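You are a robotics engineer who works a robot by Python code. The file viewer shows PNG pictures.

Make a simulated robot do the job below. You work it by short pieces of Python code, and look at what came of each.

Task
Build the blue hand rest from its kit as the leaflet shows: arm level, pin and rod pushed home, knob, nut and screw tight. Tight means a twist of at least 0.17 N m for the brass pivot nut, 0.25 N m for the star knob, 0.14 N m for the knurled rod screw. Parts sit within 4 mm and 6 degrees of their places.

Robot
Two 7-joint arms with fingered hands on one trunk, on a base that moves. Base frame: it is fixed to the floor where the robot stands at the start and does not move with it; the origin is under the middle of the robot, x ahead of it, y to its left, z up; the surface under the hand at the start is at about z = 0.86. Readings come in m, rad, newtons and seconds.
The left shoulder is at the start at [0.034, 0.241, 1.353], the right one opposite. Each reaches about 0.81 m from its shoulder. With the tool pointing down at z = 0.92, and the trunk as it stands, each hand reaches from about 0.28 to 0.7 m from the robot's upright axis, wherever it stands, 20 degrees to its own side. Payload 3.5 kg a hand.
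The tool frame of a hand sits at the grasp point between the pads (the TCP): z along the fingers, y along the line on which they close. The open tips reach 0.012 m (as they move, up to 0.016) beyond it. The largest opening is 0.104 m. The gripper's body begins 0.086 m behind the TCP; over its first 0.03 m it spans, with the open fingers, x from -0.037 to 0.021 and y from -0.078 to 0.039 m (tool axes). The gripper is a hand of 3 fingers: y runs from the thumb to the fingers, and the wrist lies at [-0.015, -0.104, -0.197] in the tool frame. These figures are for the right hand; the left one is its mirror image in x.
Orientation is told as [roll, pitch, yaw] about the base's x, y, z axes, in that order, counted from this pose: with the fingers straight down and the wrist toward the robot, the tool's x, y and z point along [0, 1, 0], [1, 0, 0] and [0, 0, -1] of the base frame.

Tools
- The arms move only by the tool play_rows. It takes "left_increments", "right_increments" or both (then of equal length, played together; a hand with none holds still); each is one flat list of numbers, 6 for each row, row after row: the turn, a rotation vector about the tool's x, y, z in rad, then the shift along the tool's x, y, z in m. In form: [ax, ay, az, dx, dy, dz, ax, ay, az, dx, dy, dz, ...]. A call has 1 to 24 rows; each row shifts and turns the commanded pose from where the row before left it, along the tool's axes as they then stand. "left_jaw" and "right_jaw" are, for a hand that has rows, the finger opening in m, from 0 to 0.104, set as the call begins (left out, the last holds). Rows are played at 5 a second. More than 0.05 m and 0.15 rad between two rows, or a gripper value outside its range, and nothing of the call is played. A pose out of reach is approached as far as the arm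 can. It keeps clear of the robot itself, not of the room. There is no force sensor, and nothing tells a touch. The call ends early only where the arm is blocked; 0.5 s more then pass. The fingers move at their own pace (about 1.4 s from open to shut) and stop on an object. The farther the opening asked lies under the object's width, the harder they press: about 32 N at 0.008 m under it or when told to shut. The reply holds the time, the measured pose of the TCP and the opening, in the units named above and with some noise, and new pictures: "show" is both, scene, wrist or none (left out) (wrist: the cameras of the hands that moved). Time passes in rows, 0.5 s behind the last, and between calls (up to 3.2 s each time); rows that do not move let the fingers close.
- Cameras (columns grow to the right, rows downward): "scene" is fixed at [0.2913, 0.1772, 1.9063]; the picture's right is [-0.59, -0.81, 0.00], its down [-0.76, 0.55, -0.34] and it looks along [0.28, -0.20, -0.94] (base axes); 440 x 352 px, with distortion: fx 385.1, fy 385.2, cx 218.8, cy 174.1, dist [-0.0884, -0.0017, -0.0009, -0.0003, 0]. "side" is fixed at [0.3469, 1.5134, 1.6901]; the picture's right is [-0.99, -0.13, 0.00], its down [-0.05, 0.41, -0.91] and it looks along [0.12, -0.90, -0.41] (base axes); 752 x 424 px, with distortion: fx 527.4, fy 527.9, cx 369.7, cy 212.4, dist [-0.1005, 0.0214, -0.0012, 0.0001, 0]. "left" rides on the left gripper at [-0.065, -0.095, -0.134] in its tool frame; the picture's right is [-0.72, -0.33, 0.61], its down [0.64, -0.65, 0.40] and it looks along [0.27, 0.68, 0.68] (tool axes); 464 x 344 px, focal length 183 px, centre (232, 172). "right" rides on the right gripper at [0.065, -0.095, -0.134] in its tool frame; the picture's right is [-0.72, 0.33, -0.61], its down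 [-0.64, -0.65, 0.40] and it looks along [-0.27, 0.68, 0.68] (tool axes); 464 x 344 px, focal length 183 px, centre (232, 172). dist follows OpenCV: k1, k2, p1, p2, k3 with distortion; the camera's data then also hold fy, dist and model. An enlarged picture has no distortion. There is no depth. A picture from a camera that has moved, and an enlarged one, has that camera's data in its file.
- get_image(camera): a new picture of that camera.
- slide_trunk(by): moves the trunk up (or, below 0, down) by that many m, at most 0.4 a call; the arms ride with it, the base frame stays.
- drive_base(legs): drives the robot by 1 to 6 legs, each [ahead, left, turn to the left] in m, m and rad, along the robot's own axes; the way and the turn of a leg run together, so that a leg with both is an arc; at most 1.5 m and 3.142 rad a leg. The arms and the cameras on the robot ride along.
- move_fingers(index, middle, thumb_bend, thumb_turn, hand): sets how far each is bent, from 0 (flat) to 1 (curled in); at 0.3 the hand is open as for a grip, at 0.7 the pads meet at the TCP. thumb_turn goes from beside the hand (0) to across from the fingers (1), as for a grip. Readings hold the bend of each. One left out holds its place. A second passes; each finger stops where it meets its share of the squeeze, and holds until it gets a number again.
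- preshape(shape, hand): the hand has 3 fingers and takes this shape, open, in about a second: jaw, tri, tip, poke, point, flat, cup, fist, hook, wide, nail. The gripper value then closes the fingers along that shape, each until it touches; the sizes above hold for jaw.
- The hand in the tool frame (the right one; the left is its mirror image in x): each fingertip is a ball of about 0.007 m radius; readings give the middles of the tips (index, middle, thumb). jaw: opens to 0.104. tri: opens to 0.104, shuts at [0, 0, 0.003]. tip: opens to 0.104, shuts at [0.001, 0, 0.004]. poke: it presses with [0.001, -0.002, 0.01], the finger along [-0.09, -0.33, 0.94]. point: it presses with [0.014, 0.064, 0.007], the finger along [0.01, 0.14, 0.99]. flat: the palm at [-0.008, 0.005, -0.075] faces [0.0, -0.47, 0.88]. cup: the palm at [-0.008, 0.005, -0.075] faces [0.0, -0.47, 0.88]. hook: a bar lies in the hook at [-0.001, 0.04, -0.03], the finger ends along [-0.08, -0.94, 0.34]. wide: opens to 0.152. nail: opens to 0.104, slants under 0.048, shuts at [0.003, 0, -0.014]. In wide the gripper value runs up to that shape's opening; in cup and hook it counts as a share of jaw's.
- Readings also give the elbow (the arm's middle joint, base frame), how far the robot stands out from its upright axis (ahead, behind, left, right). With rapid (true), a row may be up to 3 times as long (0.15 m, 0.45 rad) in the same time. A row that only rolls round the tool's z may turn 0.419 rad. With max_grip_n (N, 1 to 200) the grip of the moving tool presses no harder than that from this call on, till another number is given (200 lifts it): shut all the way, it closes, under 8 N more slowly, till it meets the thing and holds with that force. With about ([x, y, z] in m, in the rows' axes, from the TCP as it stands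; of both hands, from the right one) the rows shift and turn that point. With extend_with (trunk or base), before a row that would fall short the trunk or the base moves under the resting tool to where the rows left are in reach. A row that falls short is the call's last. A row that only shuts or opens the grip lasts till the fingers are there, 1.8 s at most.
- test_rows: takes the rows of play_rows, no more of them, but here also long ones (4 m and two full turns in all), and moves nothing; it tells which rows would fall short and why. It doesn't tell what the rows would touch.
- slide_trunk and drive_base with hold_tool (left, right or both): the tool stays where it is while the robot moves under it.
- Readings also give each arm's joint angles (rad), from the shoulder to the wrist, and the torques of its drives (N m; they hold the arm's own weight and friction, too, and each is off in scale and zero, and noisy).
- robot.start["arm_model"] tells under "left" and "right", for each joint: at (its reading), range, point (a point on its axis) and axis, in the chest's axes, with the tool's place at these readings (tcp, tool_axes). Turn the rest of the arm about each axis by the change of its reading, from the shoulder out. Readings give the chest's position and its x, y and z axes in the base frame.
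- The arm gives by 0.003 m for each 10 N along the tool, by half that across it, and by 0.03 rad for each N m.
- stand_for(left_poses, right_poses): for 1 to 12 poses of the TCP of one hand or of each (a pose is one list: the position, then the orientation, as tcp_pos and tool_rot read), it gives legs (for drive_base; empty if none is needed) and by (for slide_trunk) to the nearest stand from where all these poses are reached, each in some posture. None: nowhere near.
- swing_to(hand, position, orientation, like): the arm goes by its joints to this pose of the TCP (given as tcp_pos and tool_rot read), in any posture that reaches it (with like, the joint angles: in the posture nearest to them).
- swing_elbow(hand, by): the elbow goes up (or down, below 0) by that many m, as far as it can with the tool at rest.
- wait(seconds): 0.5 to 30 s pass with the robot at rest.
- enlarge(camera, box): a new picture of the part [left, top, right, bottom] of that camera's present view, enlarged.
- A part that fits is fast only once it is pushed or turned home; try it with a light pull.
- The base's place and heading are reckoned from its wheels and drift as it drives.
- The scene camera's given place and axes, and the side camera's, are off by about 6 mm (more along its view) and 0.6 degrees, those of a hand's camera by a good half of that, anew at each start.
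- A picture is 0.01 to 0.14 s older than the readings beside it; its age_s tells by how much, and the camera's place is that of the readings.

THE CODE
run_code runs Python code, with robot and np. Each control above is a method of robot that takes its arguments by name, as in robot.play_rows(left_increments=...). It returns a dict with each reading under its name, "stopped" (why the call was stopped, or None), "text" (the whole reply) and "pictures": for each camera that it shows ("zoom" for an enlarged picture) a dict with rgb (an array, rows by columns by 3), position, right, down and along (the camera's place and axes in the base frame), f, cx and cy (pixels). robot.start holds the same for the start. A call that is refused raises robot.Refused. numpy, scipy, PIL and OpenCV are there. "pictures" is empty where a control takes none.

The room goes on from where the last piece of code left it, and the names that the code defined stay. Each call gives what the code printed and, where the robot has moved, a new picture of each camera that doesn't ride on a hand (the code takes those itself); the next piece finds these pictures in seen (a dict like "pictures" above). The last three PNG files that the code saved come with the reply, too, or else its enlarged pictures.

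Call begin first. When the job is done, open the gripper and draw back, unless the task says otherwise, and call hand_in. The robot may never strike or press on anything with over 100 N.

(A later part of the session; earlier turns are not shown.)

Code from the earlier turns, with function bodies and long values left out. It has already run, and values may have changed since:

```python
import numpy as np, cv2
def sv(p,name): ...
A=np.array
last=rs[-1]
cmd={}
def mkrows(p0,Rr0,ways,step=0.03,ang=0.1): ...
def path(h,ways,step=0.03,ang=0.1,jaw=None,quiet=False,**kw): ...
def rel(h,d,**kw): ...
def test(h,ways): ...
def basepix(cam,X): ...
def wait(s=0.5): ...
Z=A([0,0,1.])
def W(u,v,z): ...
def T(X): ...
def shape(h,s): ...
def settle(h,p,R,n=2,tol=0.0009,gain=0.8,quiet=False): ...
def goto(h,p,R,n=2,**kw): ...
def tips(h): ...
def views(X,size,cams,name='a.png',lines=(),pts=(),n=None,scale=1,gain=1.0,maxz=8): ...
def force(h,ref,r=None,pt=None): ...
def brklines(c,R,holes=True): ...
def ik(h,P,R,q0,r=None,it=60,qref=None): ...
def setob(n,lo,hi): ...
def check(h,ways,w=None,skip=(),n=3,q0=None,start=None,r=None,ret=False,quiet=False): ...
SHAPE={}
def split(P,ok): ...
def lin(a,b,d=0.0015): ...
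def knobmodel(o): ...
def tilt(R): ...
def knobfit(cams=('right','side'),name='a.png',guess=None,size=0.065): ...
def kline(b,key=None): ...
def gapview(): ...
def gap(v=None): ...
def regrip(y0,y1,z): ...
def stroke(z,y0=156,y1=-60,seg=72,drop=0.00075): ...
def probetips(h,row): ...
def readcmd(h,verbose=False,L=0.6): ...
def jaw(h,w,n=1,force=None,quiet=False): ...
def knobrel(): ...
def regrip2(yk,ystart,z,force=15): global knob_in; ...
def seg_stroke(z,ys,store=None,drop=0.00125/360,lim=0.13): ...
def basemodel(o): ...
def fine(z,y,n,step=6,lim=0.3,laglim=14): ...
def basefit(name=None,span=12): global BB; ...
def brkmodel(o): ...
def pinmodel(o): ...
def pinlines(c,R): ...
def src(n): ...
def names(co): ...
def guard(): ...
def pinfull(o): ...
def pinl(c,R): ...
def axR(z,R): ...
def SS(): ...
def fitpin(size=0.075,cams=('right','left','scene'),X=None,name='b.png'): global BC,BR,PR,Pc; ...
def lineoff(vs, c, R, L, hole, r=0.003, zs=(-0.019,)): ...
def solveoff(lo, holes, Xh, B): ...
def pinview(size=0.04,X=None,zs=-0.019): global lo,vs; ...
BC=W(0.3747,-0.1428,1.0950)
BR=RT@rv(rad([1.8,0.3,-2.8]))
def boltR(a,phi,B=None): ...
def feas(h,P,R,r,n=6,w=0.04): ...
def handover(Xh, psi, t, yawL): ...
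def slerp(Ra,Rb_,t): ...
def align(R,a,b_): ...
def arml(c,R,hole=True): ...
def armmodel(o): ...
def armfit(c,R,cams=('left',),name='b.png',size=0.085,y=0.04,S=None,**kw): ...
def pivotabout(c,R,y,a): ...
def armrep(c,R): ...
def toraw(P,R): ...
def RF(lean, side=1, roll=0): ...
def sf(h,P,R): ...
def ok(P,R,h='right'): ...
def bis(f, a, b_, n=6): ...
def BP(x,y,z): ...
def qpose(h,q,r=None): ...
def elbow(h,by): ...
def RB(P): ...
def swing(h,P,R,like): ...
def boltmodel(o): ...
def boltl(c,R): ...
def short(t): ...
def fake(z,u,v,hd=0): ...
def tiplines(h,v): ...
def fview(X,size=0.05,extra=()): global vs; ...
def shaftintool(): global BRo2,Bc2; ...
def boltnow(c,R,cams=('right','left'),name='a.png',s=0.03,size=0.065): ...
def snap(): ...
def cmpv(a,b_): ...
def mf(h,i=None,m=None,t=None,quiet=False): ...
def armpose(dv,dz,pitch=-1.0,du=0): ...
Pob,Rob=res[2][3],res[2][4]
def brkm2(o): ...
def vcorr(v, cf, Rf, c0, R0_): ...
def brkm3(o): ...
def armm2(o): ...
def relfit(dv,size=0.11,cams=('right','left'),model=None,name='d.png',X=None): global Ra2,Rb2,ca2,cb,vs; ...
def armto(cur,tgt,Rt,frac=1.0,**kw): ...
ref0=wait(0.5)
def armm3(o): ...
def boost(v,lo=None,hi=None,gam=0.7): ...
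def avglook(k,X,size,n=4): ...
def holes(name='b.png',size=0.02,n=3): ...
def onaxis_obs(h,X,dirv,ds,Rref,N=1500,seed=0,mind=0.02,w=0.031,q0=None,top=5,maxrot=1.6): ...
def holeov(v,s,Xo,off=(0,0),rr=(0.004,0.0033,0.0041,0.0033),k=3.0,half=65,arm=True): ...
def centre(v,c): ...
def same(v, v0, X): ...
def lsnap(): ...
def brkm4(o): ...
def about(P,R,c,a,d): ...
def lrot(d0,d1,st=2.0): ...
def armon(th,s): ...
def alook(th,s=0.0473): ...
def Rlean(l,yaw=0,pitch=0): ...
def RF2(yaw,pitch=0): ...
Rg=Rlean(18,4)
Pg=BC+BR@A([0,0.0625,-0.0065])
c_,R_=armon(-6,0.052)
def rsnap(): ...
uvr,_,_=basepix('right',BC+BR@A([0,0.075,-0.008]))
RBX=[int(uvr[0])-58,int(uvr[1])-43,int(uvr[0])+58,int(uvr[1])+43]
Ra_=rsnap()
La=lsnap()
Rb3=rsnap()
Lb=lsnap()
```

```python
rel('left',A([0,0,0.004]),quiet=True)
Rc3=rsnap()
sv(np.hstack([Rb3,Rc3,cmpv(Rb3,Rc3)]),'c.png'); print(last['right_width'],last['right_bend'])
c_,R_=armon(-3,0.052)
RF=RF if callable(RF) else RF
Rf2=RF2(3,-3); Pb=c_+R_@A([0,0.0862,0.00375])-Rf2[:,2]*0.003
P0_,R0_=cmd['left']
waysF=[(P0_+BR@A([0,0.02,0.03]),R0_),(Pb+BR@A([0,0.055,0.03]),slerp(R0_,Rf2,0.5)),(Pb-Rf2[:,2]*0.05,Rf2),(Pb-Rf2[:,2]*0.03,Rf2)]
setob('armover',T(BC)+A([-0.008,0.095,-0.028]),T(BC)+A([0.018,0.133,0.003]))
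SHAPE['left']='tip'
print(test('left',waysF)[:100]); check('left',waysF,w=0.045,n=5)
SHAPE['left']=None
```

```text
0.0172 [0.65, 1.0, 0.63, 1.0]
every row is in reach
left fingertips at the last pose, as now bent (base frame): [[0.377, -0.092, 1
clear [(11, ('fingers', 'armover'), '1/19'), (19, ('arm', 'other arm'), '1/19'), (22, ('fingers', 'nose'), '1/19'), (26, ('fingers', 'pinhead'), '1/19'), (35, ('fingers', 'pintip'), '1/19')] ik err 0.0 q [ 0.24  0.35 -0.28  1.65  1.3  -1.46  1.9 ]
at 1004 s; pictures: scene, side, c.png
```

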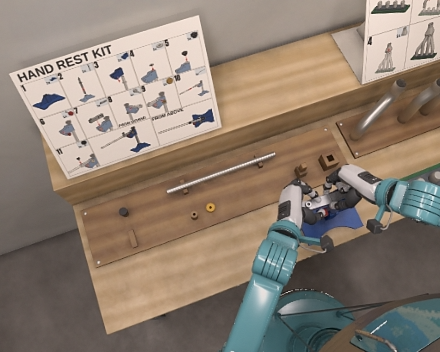

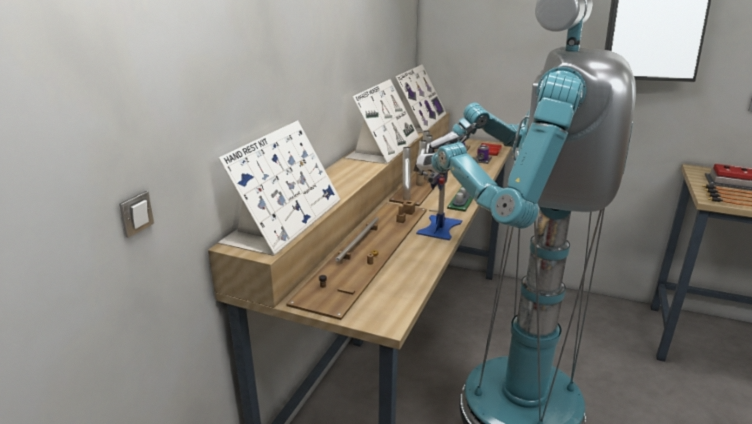

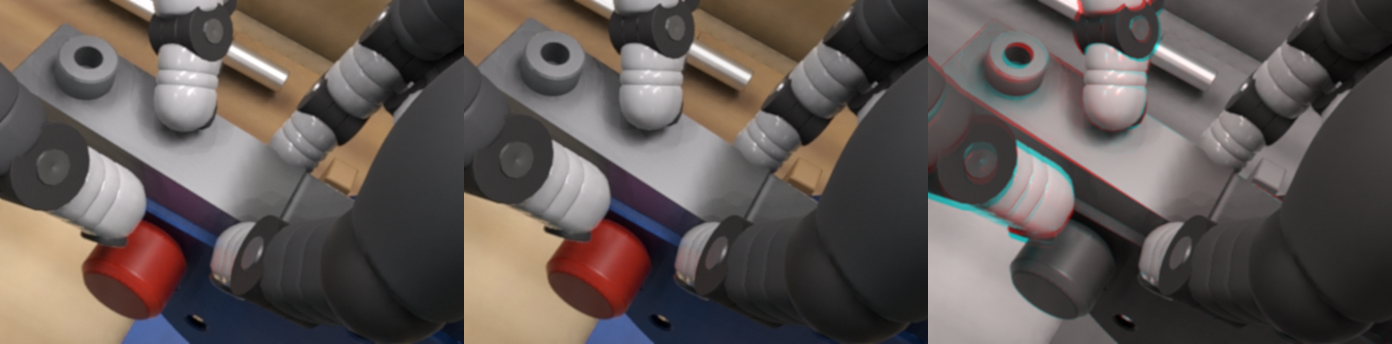

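```python
uvs,_,_=basepix('side',BC+BR@A([0,0.12,-0.012])); SBX=[int(uvs[0])-47,int(uvs[1])-26,int(uvs[0])+47,int(uvs[1])+27]
def ssnap(): return robot.enlarge(camera='side',box=SBX)['pictures']['zoom']['rgb'].copy()
Sa=ssnap(); La=lsnap(); wait(1.0); Sb=ssnap(); Lb=lsnap()
sv(np.hstack([Sb,cmpv(Sa,Sb)]),'c.png'); sv(np.hstack([Lb,cmpv(La,Lb)]),'d.png')
c_,R_=armon(-2,0.052)
vs=views(BC+BR@A([0,0.09,-0.01]),0.08,('left','side'),'a.png',lines=arml(c_,R_),scale=1.5,gain=1.5)
```

```text
at 1005 s; pictures: scene, side, c.png, d.png, a.png
```

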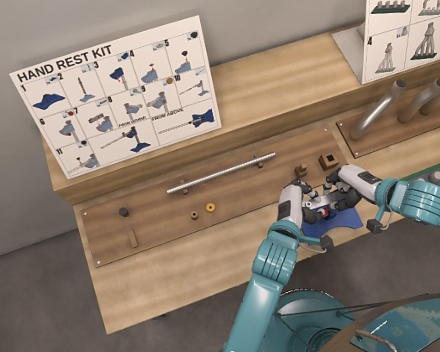

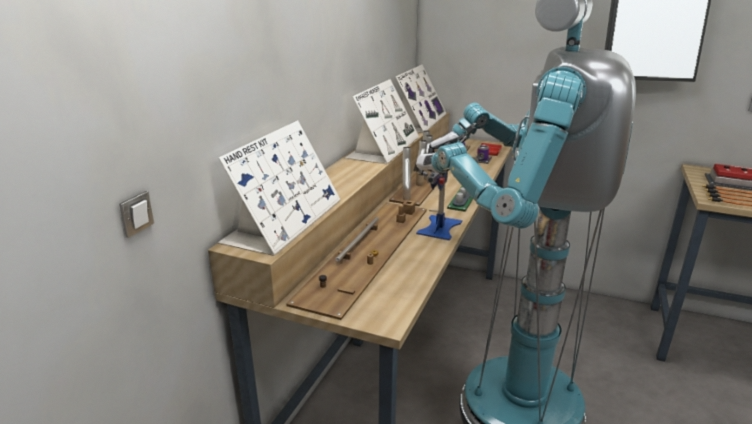

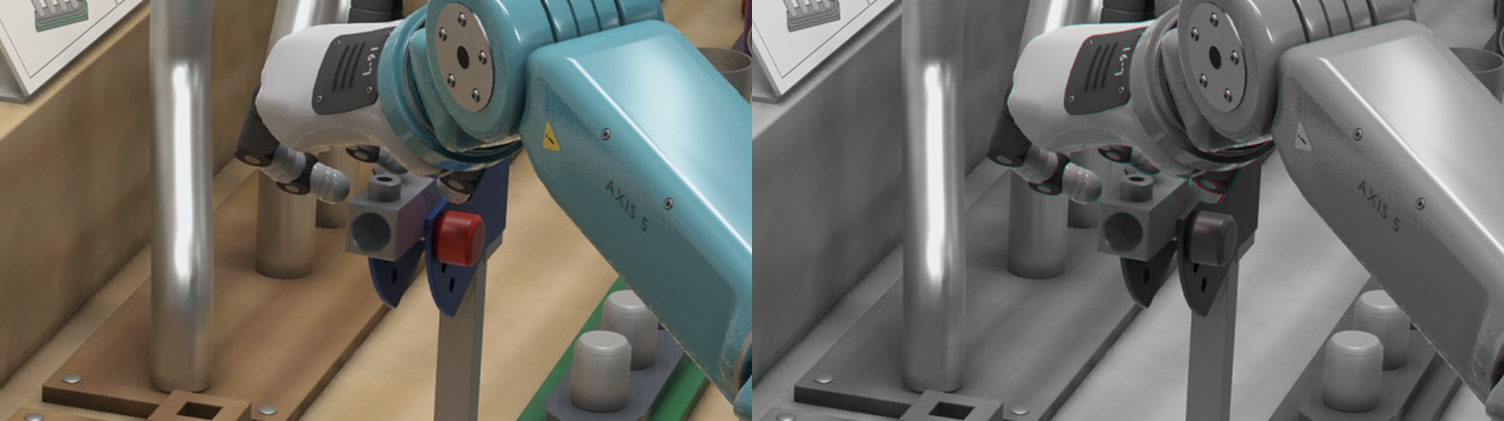

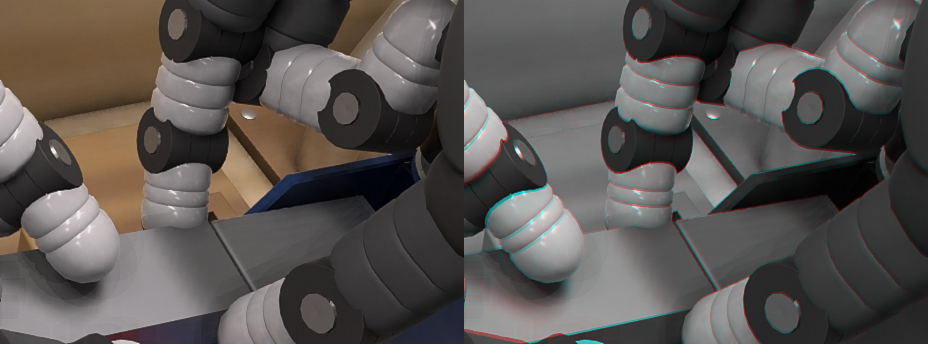

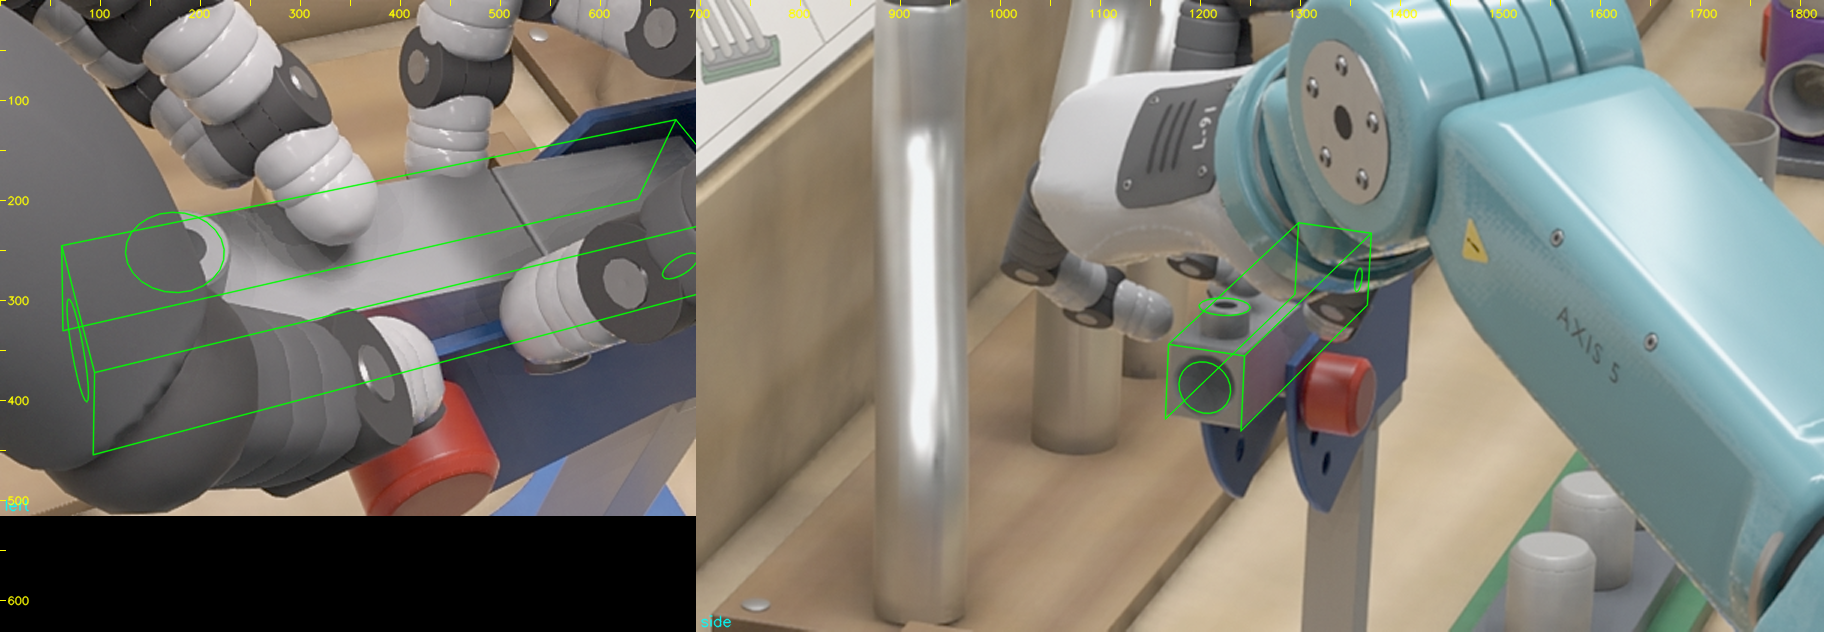

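```python
c_,R_=armon(-1.5,0.052)
Rf2=RF2(3,-2); Pb=c_+R_@A([0,0.0862,0.00375])-Rf2[:,2]*0.003
P0_,R0_=cmd['left']
path('left',[(P0_+BR@A([0,0.025,0.035]),R0_)],quiet=True)
shape('left','tip')
waysF=[(Pb+BR@A([0,0.06,0.035]),slerp(R0_,Rf2,0.5)),(Pb-Rf2[:,2]*0.055,Rf2),(Pb-Rf2[:,2]*0.028,Rf2)]
path('left',waysF,jaw=0.046,step=0.03,ang=0.13,quiet=True); settle('left',waysF[-1][0],Rf2,1)
Rd=rsnap(); sv(np.hstack([Rc3,Rd,cmpv(Rc3,Rd)]),'c.png')
vs=views(BC+BR@A([0,0.12,-0.01]),0.09,('left','right'),'a.png',lines=arml(c_,R_),pts=[tips('left')[0],tips('left')[2]],scale=2,gain=1.5)
vs2=views(BC+BR@A([0,0.12,-0.01]),0.1,('scene','side'),'b.png',lines=arml(c_,R_),scale=1.5,gain=1.5)
```

```text
left at [0.3789 0.0076 1.0836] off mm [-1.4  1.5 -0.8] deg [-0.06  0.06  0.12] q [ 0.24  0.35 -0.29  1.67  1.28 -1.46  1.93]
at 1011 s; pictures: scene, side, c.png, a.png, b.png
```

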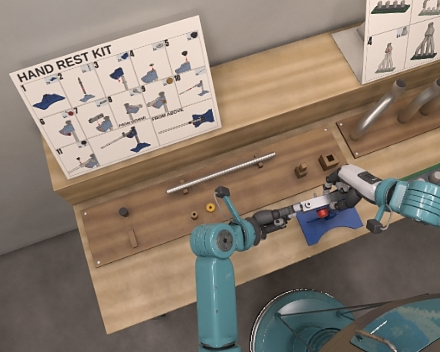

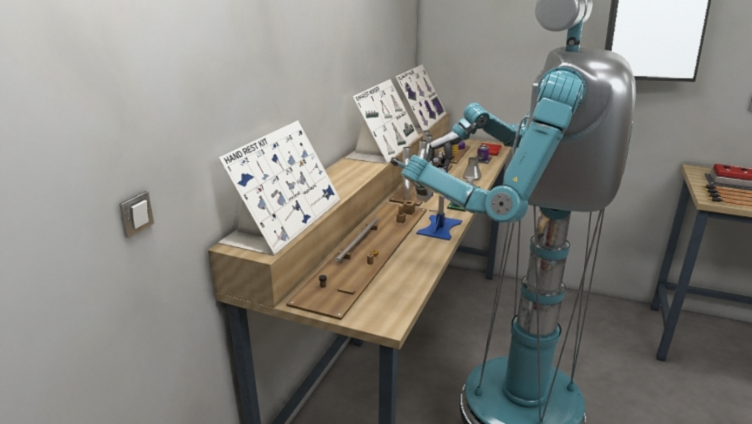

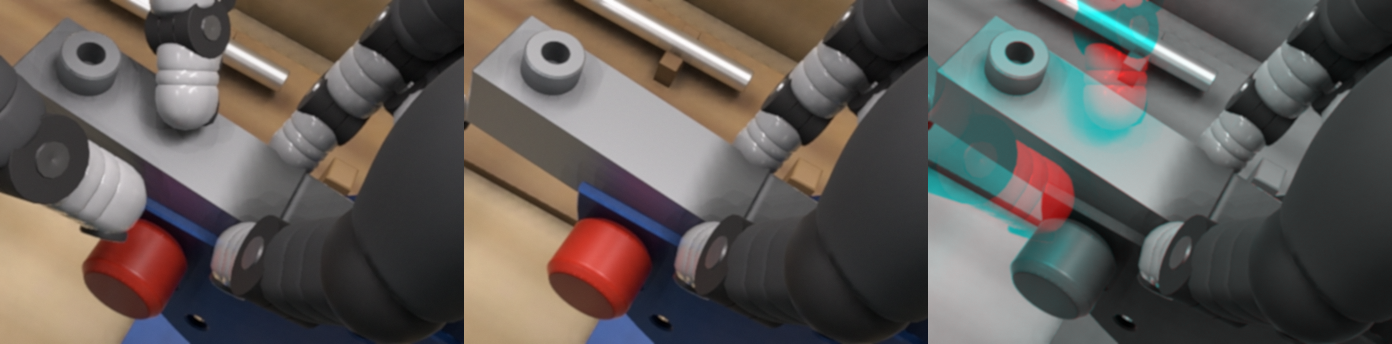

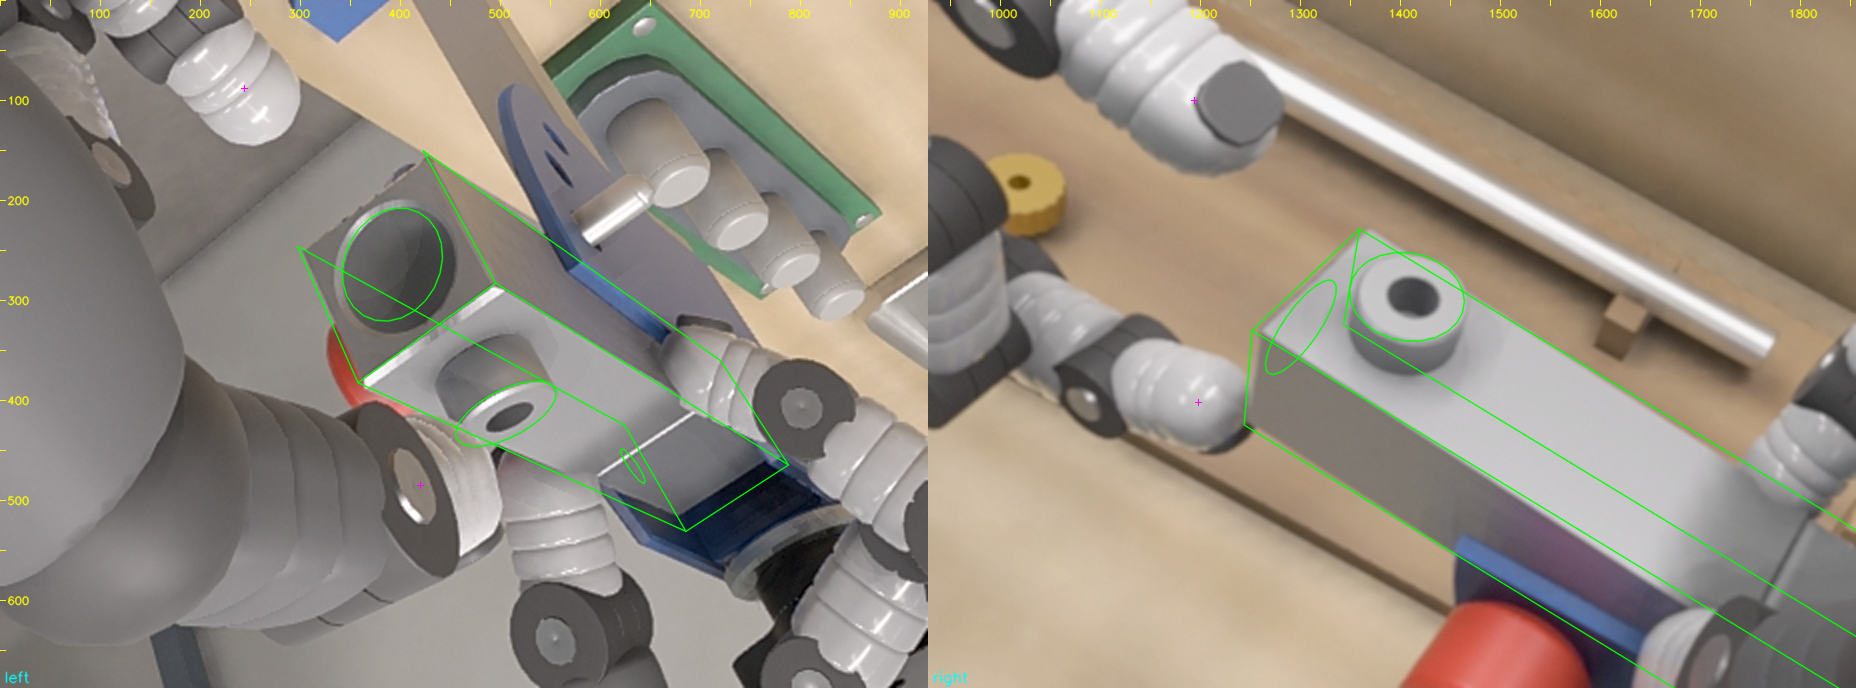

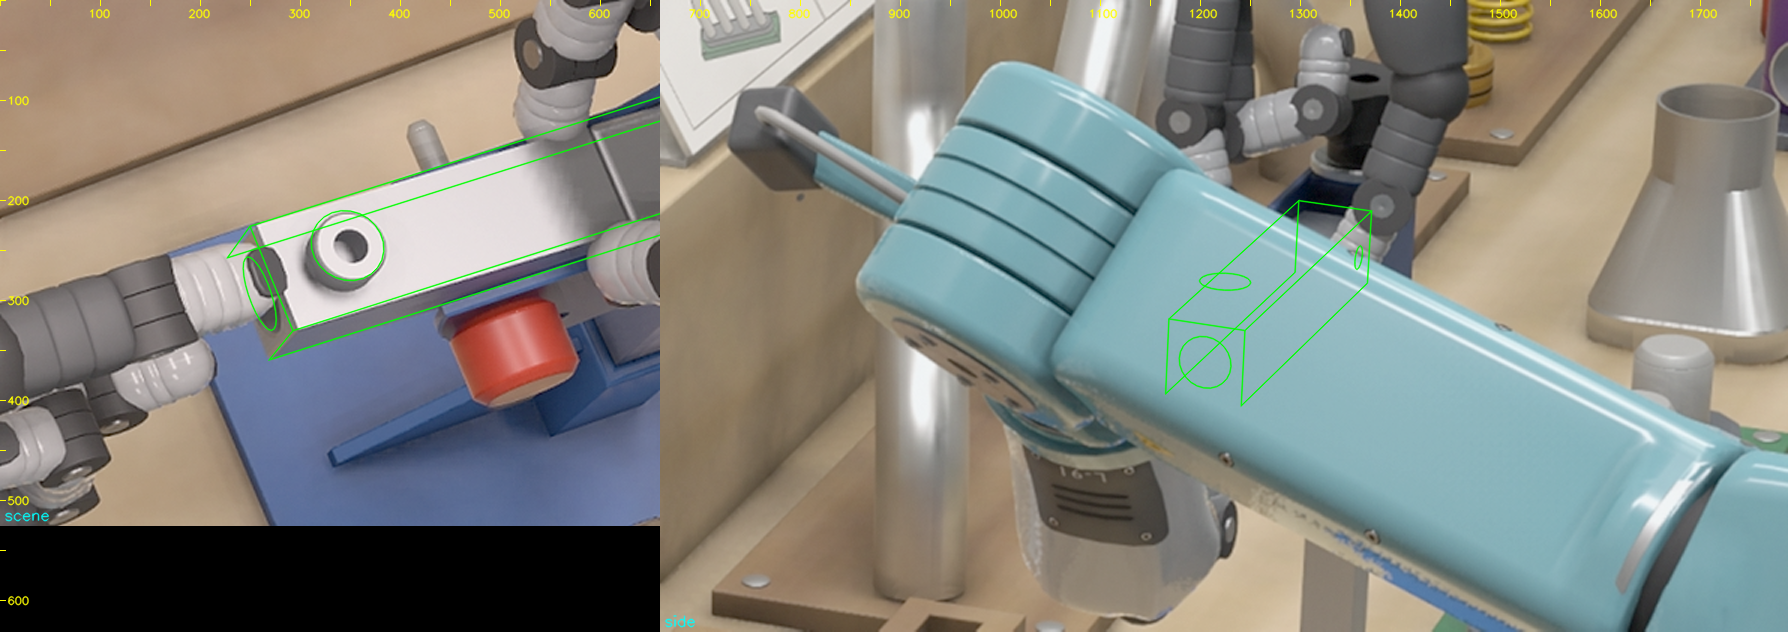

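```python
Pb2=Pb+BR@A([0.0002,-0.0009,0.0])
goto('left',Pb2,Rf2,step=0.012)
jaw('left',0.034,force=20)
vs=views(BC+BR@A([0,0.115,-0.012]),0.07,('left','right','scene'),'a.png',pts=[tips('left')[0],tips('left')[2]],scale=1.4,gain=1.5)
print('tips in arm',(A([R_.T@(t-c_) for t in tips('left')])*1000).round(1).tolist())
```

```text
left at [ 0.3814 -0.0221  1.0849] off mm [0.8 0.7 0.4] deg [-0.08  0.04  0.01] q [ 0.26  0.3  -0.33  1.67  1.23 -1.44  1.97]
left tip w 0.0347 tips [[0.0, 23.8, 3.4], [9.1, -4.0, -46.6], [0.5, -25.0, 3.1]] [0.57, 0.93, 0.57, 1.0]
left cmd off record by mm [ 0.4 -0.6  0.4] deg [-0.02 -0.05 -0.04]
tips in arm [[1.3, 85.4, -19.3], [-10.5, 135.1, 8.0], [0.7, 86.2, 29.5]]
at 1014 s; pictures: scene, side, a.png
```

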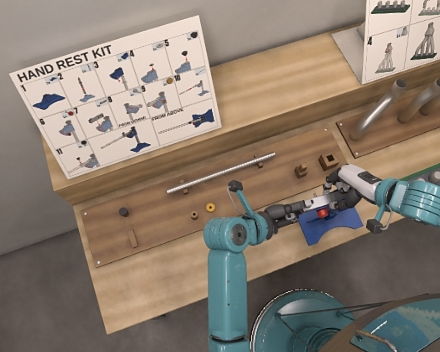

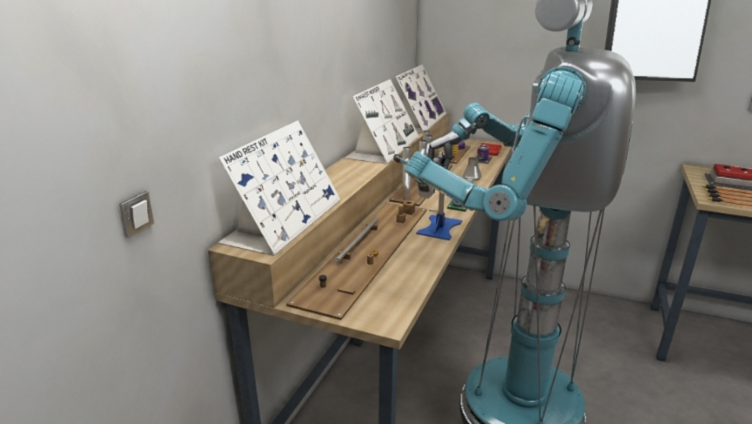

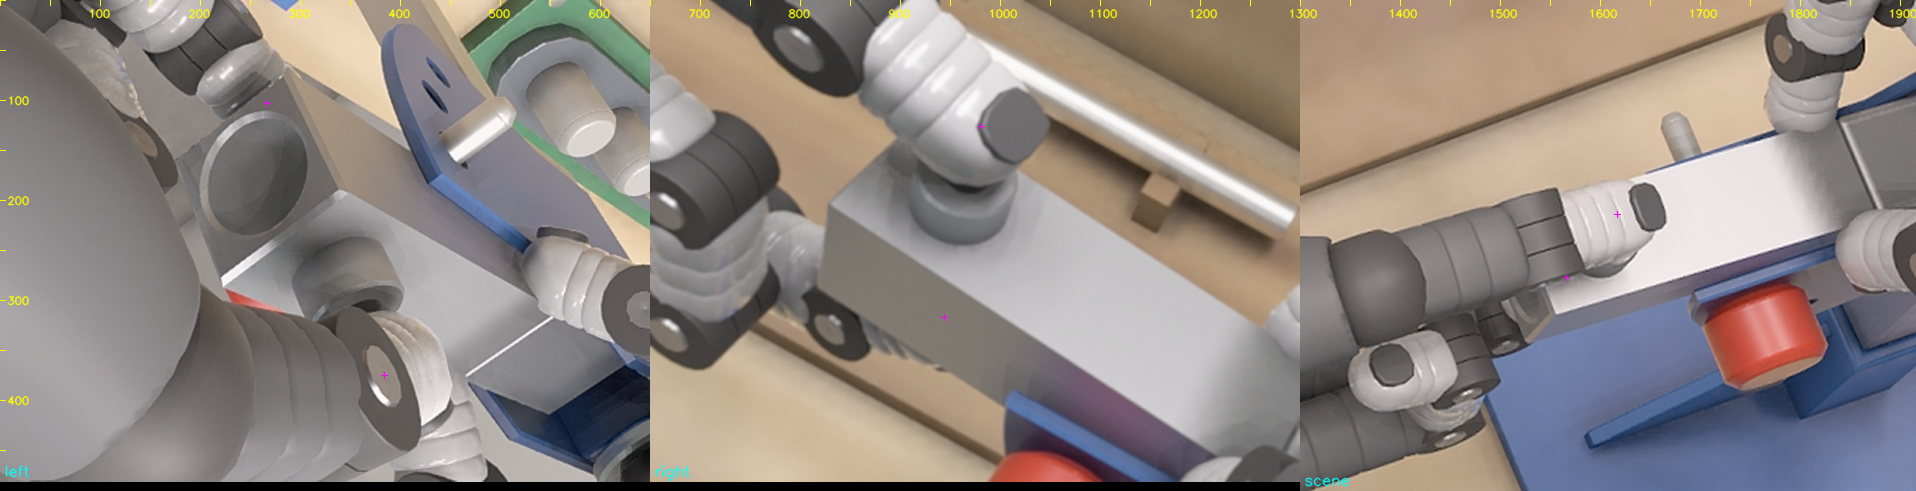

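```python
rel('left',BR@A([-0.0008,0.0003,-0.0015]),quiet=True)
Re=rsnap()
jaw('left',0.029)
b=last['left_bend']; print(b)
mf('left',t=0.60)
Rf_=rsnap(); sv(np.hstack([Re,Rf_,cmpv(Re,Rf_)]),'c.png')
vs=views(BC+BR@A([0,0.115,-0.012]),0.07,('left','right','scene'),'a.png',pts=[tips('left')[0],tips('left')[2]],scale=1.4,gain=1.5)
print('tips in arm',(A([R_.T@(t-c_) for t in tips('left')])*1000).round(1).tolist())
```

```text
left tip w 0.0278 tips [[-0.7, 19.0, 3.0], [8.9, -2.9, -54.0], [0.1, -20.1, 3.2]] [0.61, 0.98, 0.6, 1.0]
left cmd off record by mm [-0.5  0.3 -0.4] deg [ 0.   -0.   -0.02]
[0.61, 0.98, 0.6, 1.0]
left {'thumb_bend': 0.6} -> fingers 0.0272 [0.61, 1.0, 0.6, 1.0] [[-0.7, 19.0, 3.0], [9.2, -3.3, -57.0], [0.8, -23.2, 2.9]]
tips in arm [[0.5, 86.8, -16.2], [-12.5, 146.4, 5.5], [-1.1, 87.2, 26.0]]
at 1017 s; pictures: scene, side, c.png, a.png
```

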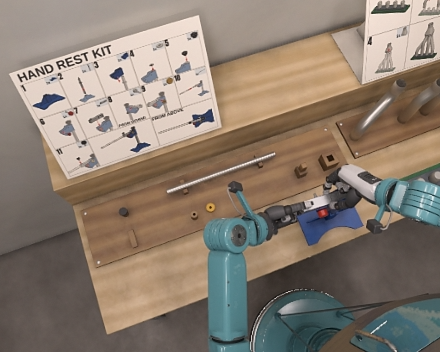

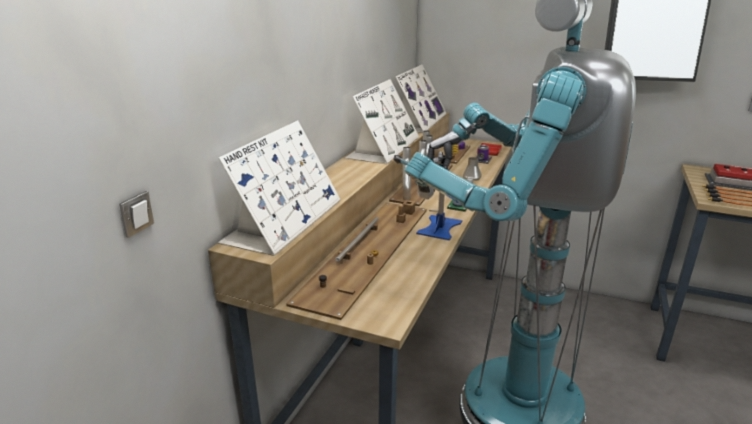

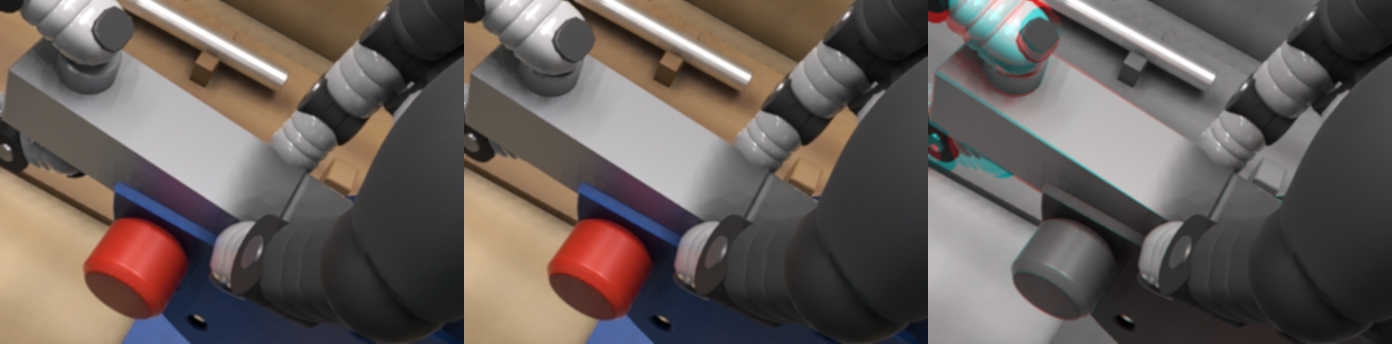

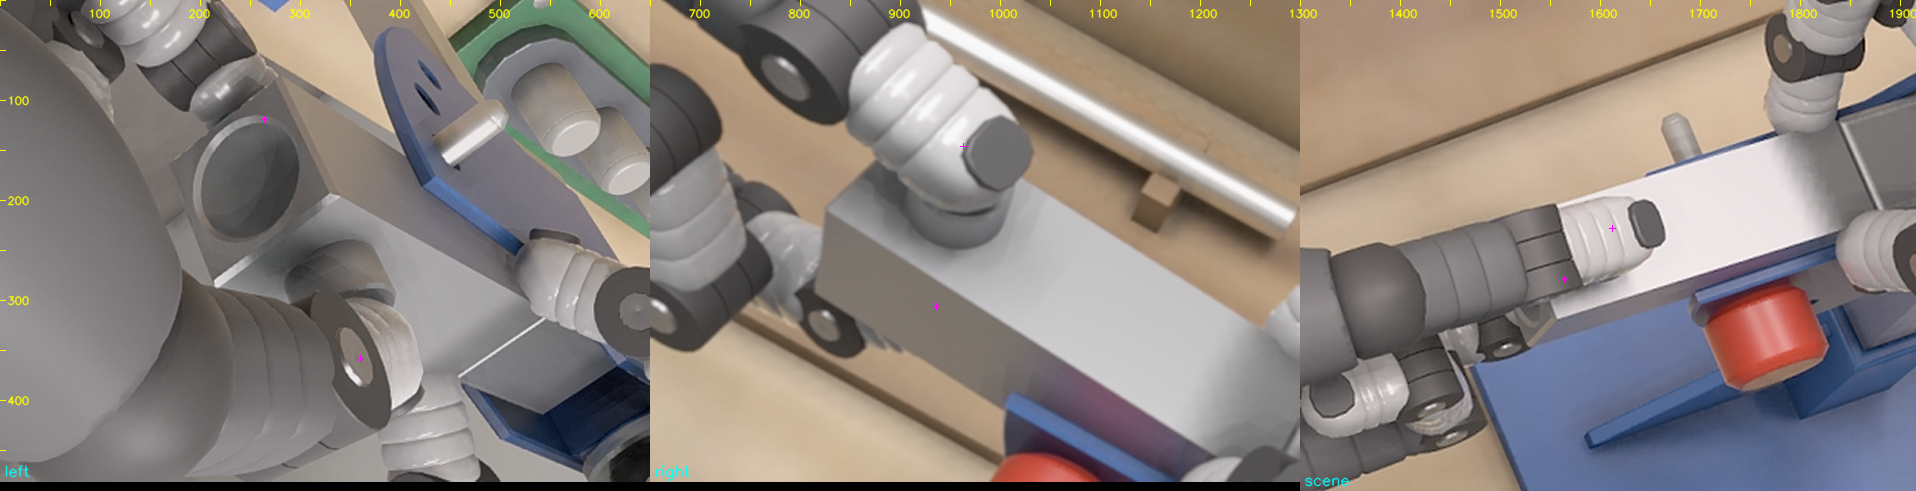

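```python
mf('left',t=0.61)
Rg0=rsnap()
mf('right',t=0.57)
jaw('right',0.038,n=2)
Rg1=rsnap(); sv(np.hstack([Rg0,Rg1,cmpv(Rg0,Rg1)]),'c.png')
c_,R_=armon(-2,0.052)
vs=views(BC+BR@A([0,0.07,-0.012]),0.10,('left','right','scene'),'a.png',lines=arml(c_,R_),scale=1.4,gain=1.5)
print(last['right_shape'],last['left_width'])
```

```text
left {'thumb_bend': 0.61} -> fingers 0.0248 [0.59, 1.0, 0.57, 1.0] [[0.0, 21.4, 3.5], [9.2, -3.3, -57.0], [0.0, -19.0, 1.1]]
right {'thumb_bend': 0.57} -> fingers 0.0278 [0.64, 1.0, 0.55, 1.0] [[-0.3, 14.6, 3.9], [-7.3, -2.6, -59.4], [0.2, -27.6, 2.2]]
right tip w 0.0385 tips [[0.4, 27.5, 3.7], [-7.3, -2.9, -47.2], [0.3, -27.2, 2.7]] [0.55, 0.93, 0.56, 1.0]
right cmd off record by mm [-0.9 -0.3 -0.2] deg [ 0. -0.  0.]
tip 0.0251
at 1020 s; pictures: scene, side, c.png, a.png
```

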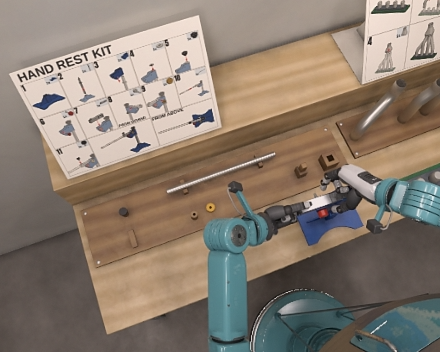

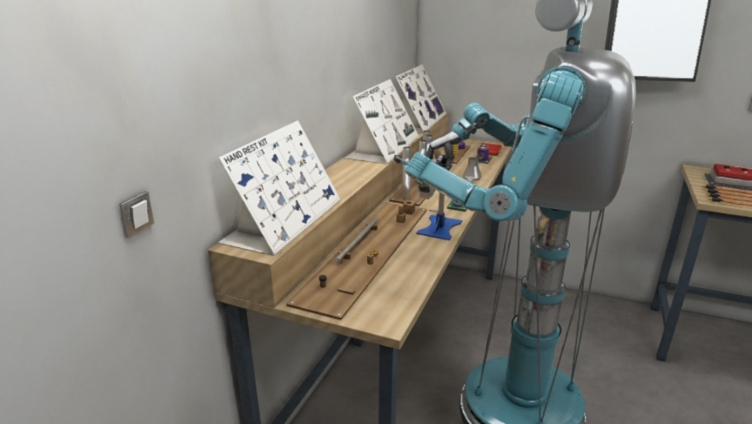

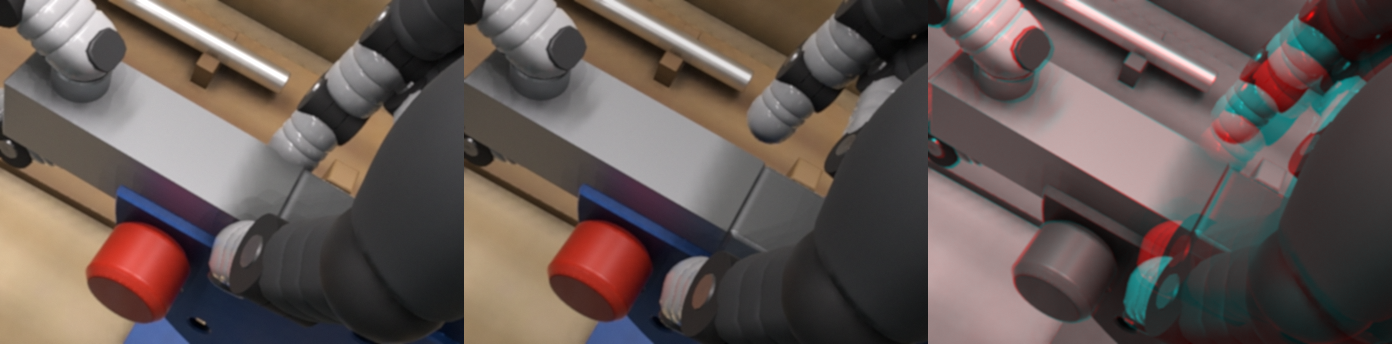

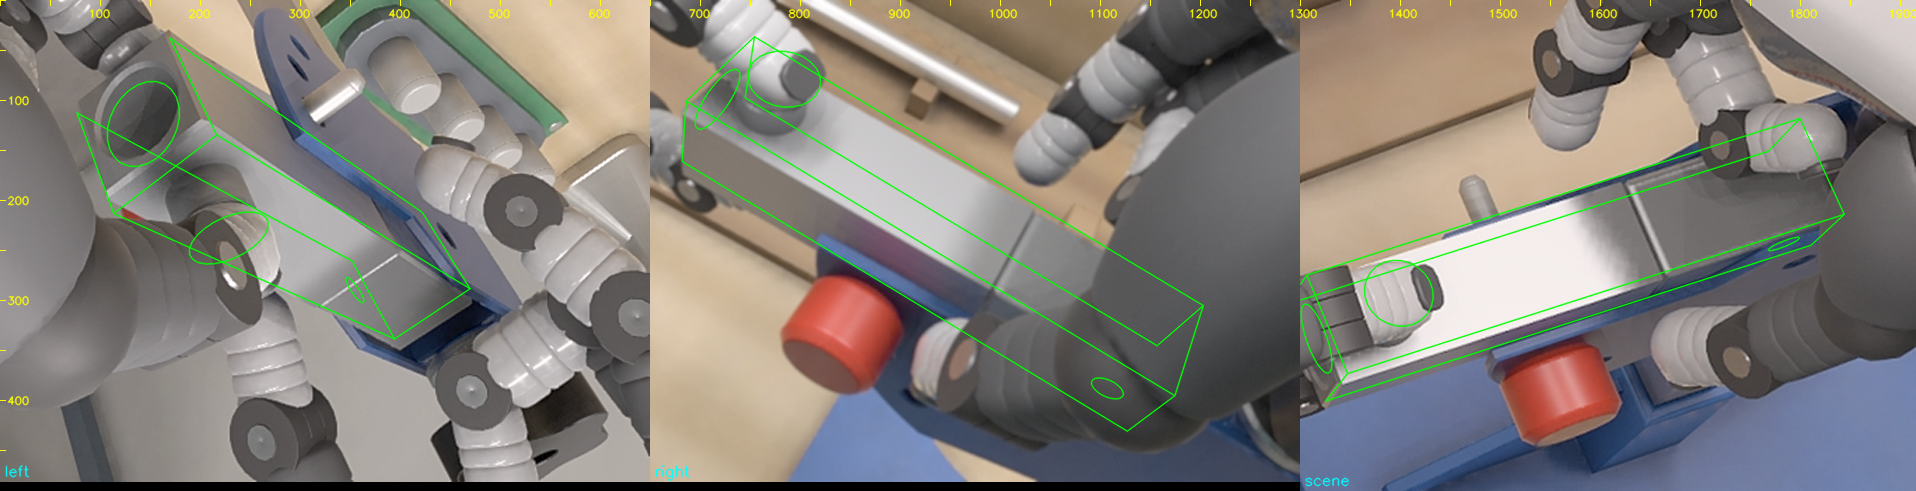

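```python
setob('armtop',T(BC)+A([-0.012,0.018,-0.028]),T(BC)+A([0.016,0.10,0.0]))
Lc=lsnap()
w1=[(Pg+Z*0.05,Rg),(W(.40,-.12,1.175),Rg),(W(.445,-.17,1.16),slerp(Rg,Rob,0.3)),(W(.465,-.17,1.10),slerp(Rg,Rob,0.65)),(W(.47,-.14,1.045),Rob),(Pob,Rob)]
print(test('right',w1)[:120]); q=check('right',w1,w=0.038,n=6,skip=('armtop',),ret=True)
qq=A(last['right_joint angles'])
for P,R in mkrows(*cmd['right'],w1,0.03,0.2)[1]:
    qq,e=ik('right',P,R,qq); print(T(P).round(3),qq.round(2))
```

```text
every row is in reach
right fingertips at the last pose, as now bent (base frame): [[0.446, -0.173, 0.998], [0.429, -0.2
clear [(15, ('fingers', 'knobtop'), '1/29'), (15, ('fingers', 'nose'), '1/29'), (19, ('fingers', 'brk'), '1/29'), (19, ('fingers', 'pinhead'), '1/29'), (32, ('fingers', 'armover'), '2/29'), (42, ('flange', 'knobtop'), '29/29')] ik err 0.0 q [ 0.62 -0.1   0.03  0.81  0.86 -1.51  1.59]
[ 0.379 -0.08   1.115] [ 0.4   0.29 -0.77  2.14  0.19 -1.53  1.03]
[ 0.378 -0.08   1.14 ] [ 0.44  0.27 -0.75  2.19  0.22 -1.62  1.03]
[ 0.389 -0.1    1.158] [ 0.47  0.3  -0.68  2.2   0.3  -1.65  1.  ]
[ 0.4   -0.12   1.175] [ 0.51  0.33 -0.62  2.21  0.38 -1.67  0.97]
[ 0.411 -0.133  1.171] [ 0.51  0.32 -0.53  2.13  0.47 -1.7   1.01]
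[ 0.423 -0.145  1.168] [ 0.52  0.31 -0.45  2.05  0.55 -1.72  1.04]
[ 0.434 -0.157  1.164] [ 0.54  0.29 -0.37  1.95  0.62 -1.75  1.08]
[ 0.445 -0.17   1.16 ] [ 0.56  0.28 -0.3   1.85  0.69 -1.77  1.11]
[ 0.45  -0.17   1.145] [ 0.55  0.25 -0.25  1.74  0.72 -1.78  1.17]
[ 0.455 -0.17   1.13 ] [ 0.55  0.22 -0.2   1.63  0.76 -1.78  1.23]
[ 0.46  -0.17   1.115] [ 0.55  0.19 -0.15  1.52  0.79 -1.78  1.29]
[ 0.465 -0.17   1.1  ] [ 0.56  0.16 -0.1   1.4   0.82 -1.77  1.34]
[ 0.466 -0.162  1.086] [ 0.56  0.12 -0.05  1.3   0.84 -1.76  1.41]
[ 0.468 -0.155  1.073] [ 0.56  0.09 -0.    1.19  0.87 -1.74  1.48]
[ 0.469 -0.148  1.059] [ 0.56  0.06  0.05  1.09  0.89 -1.72  1.54]
[ 0.47  -0.14   1.045] [ 0.56  0.04  0.1   0.98  0.92 -1.69  1.6 ]
[ 0.472 -0.112  1.038] [ 0.57 -0.01  0.08  0.94  0.9  -1.64  1.61]
[ 0.474 -0.084  1.031] [ 0.59 -0.05  0.05  0.89  0.87 -1.58  1.6 ]
[ 0.477 -0.056  1.024] [ 0.62 -0.1   0.04  0.81  0.85 -1.51  1.59]
at 1020 s; pictures: scene, side, 2453_zoom.png
```

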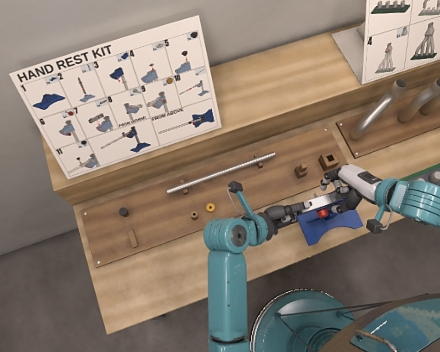

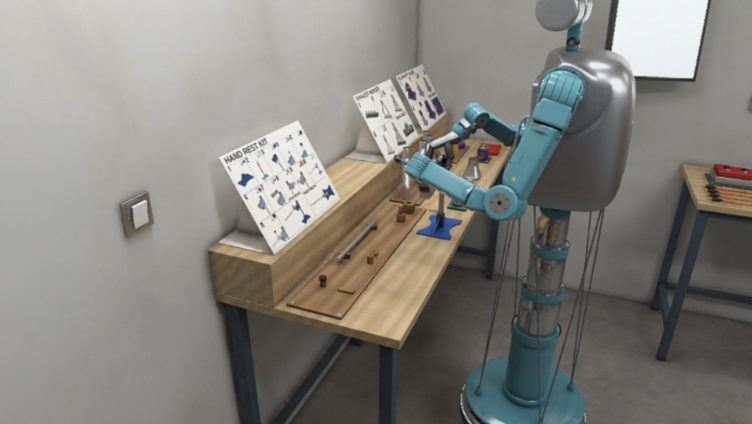

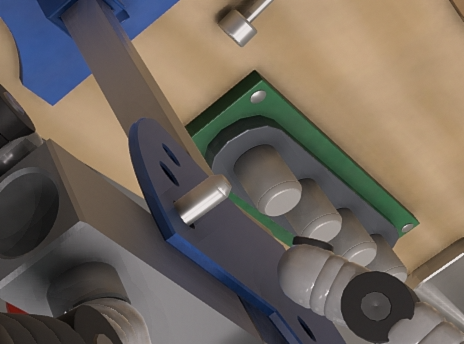

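```python
uvl,_,_=basepix('left',BC+BR@A([0,0.06,-0.008])); LBX=[int(uvl[0])-40,int(uvl[1])-30,int(uvl[0])+40,int(uvl[1])+30]
Lc=lsnap()
path('right',w1[:1],step=0.015,quiet=True); path('right',w1[1:],step=0.025,ang=0.1,jaw=0.031)
Ld=lsnap(); sv(np.hstack([Lc,Ld,cmpv(Lc,Ld)]),'c.png')
c_,R_=armon(-5,0.052)
vs=views(BC+BR@A([0,0.065,-0.015]),0.11,('right','left'),'a.png',lines=arml(c_,R_)+brklines(BC,BR)[:2],scale=2,gain=1.5)
```

```text
right t 1028.0 p [ 0.4469 -0.18    1.0257] rpy [-99.9  81.8 154.1] err mm [ 1.4 -1.6  1.9] deg [ 0.14 -0.04 -0.11] w 0.0296 q [ 0.64  0.04 -0.3   0.81  1.18 -1.39  1.67]
at 1028 s; pictures: scene, side, c.png, a.png
```

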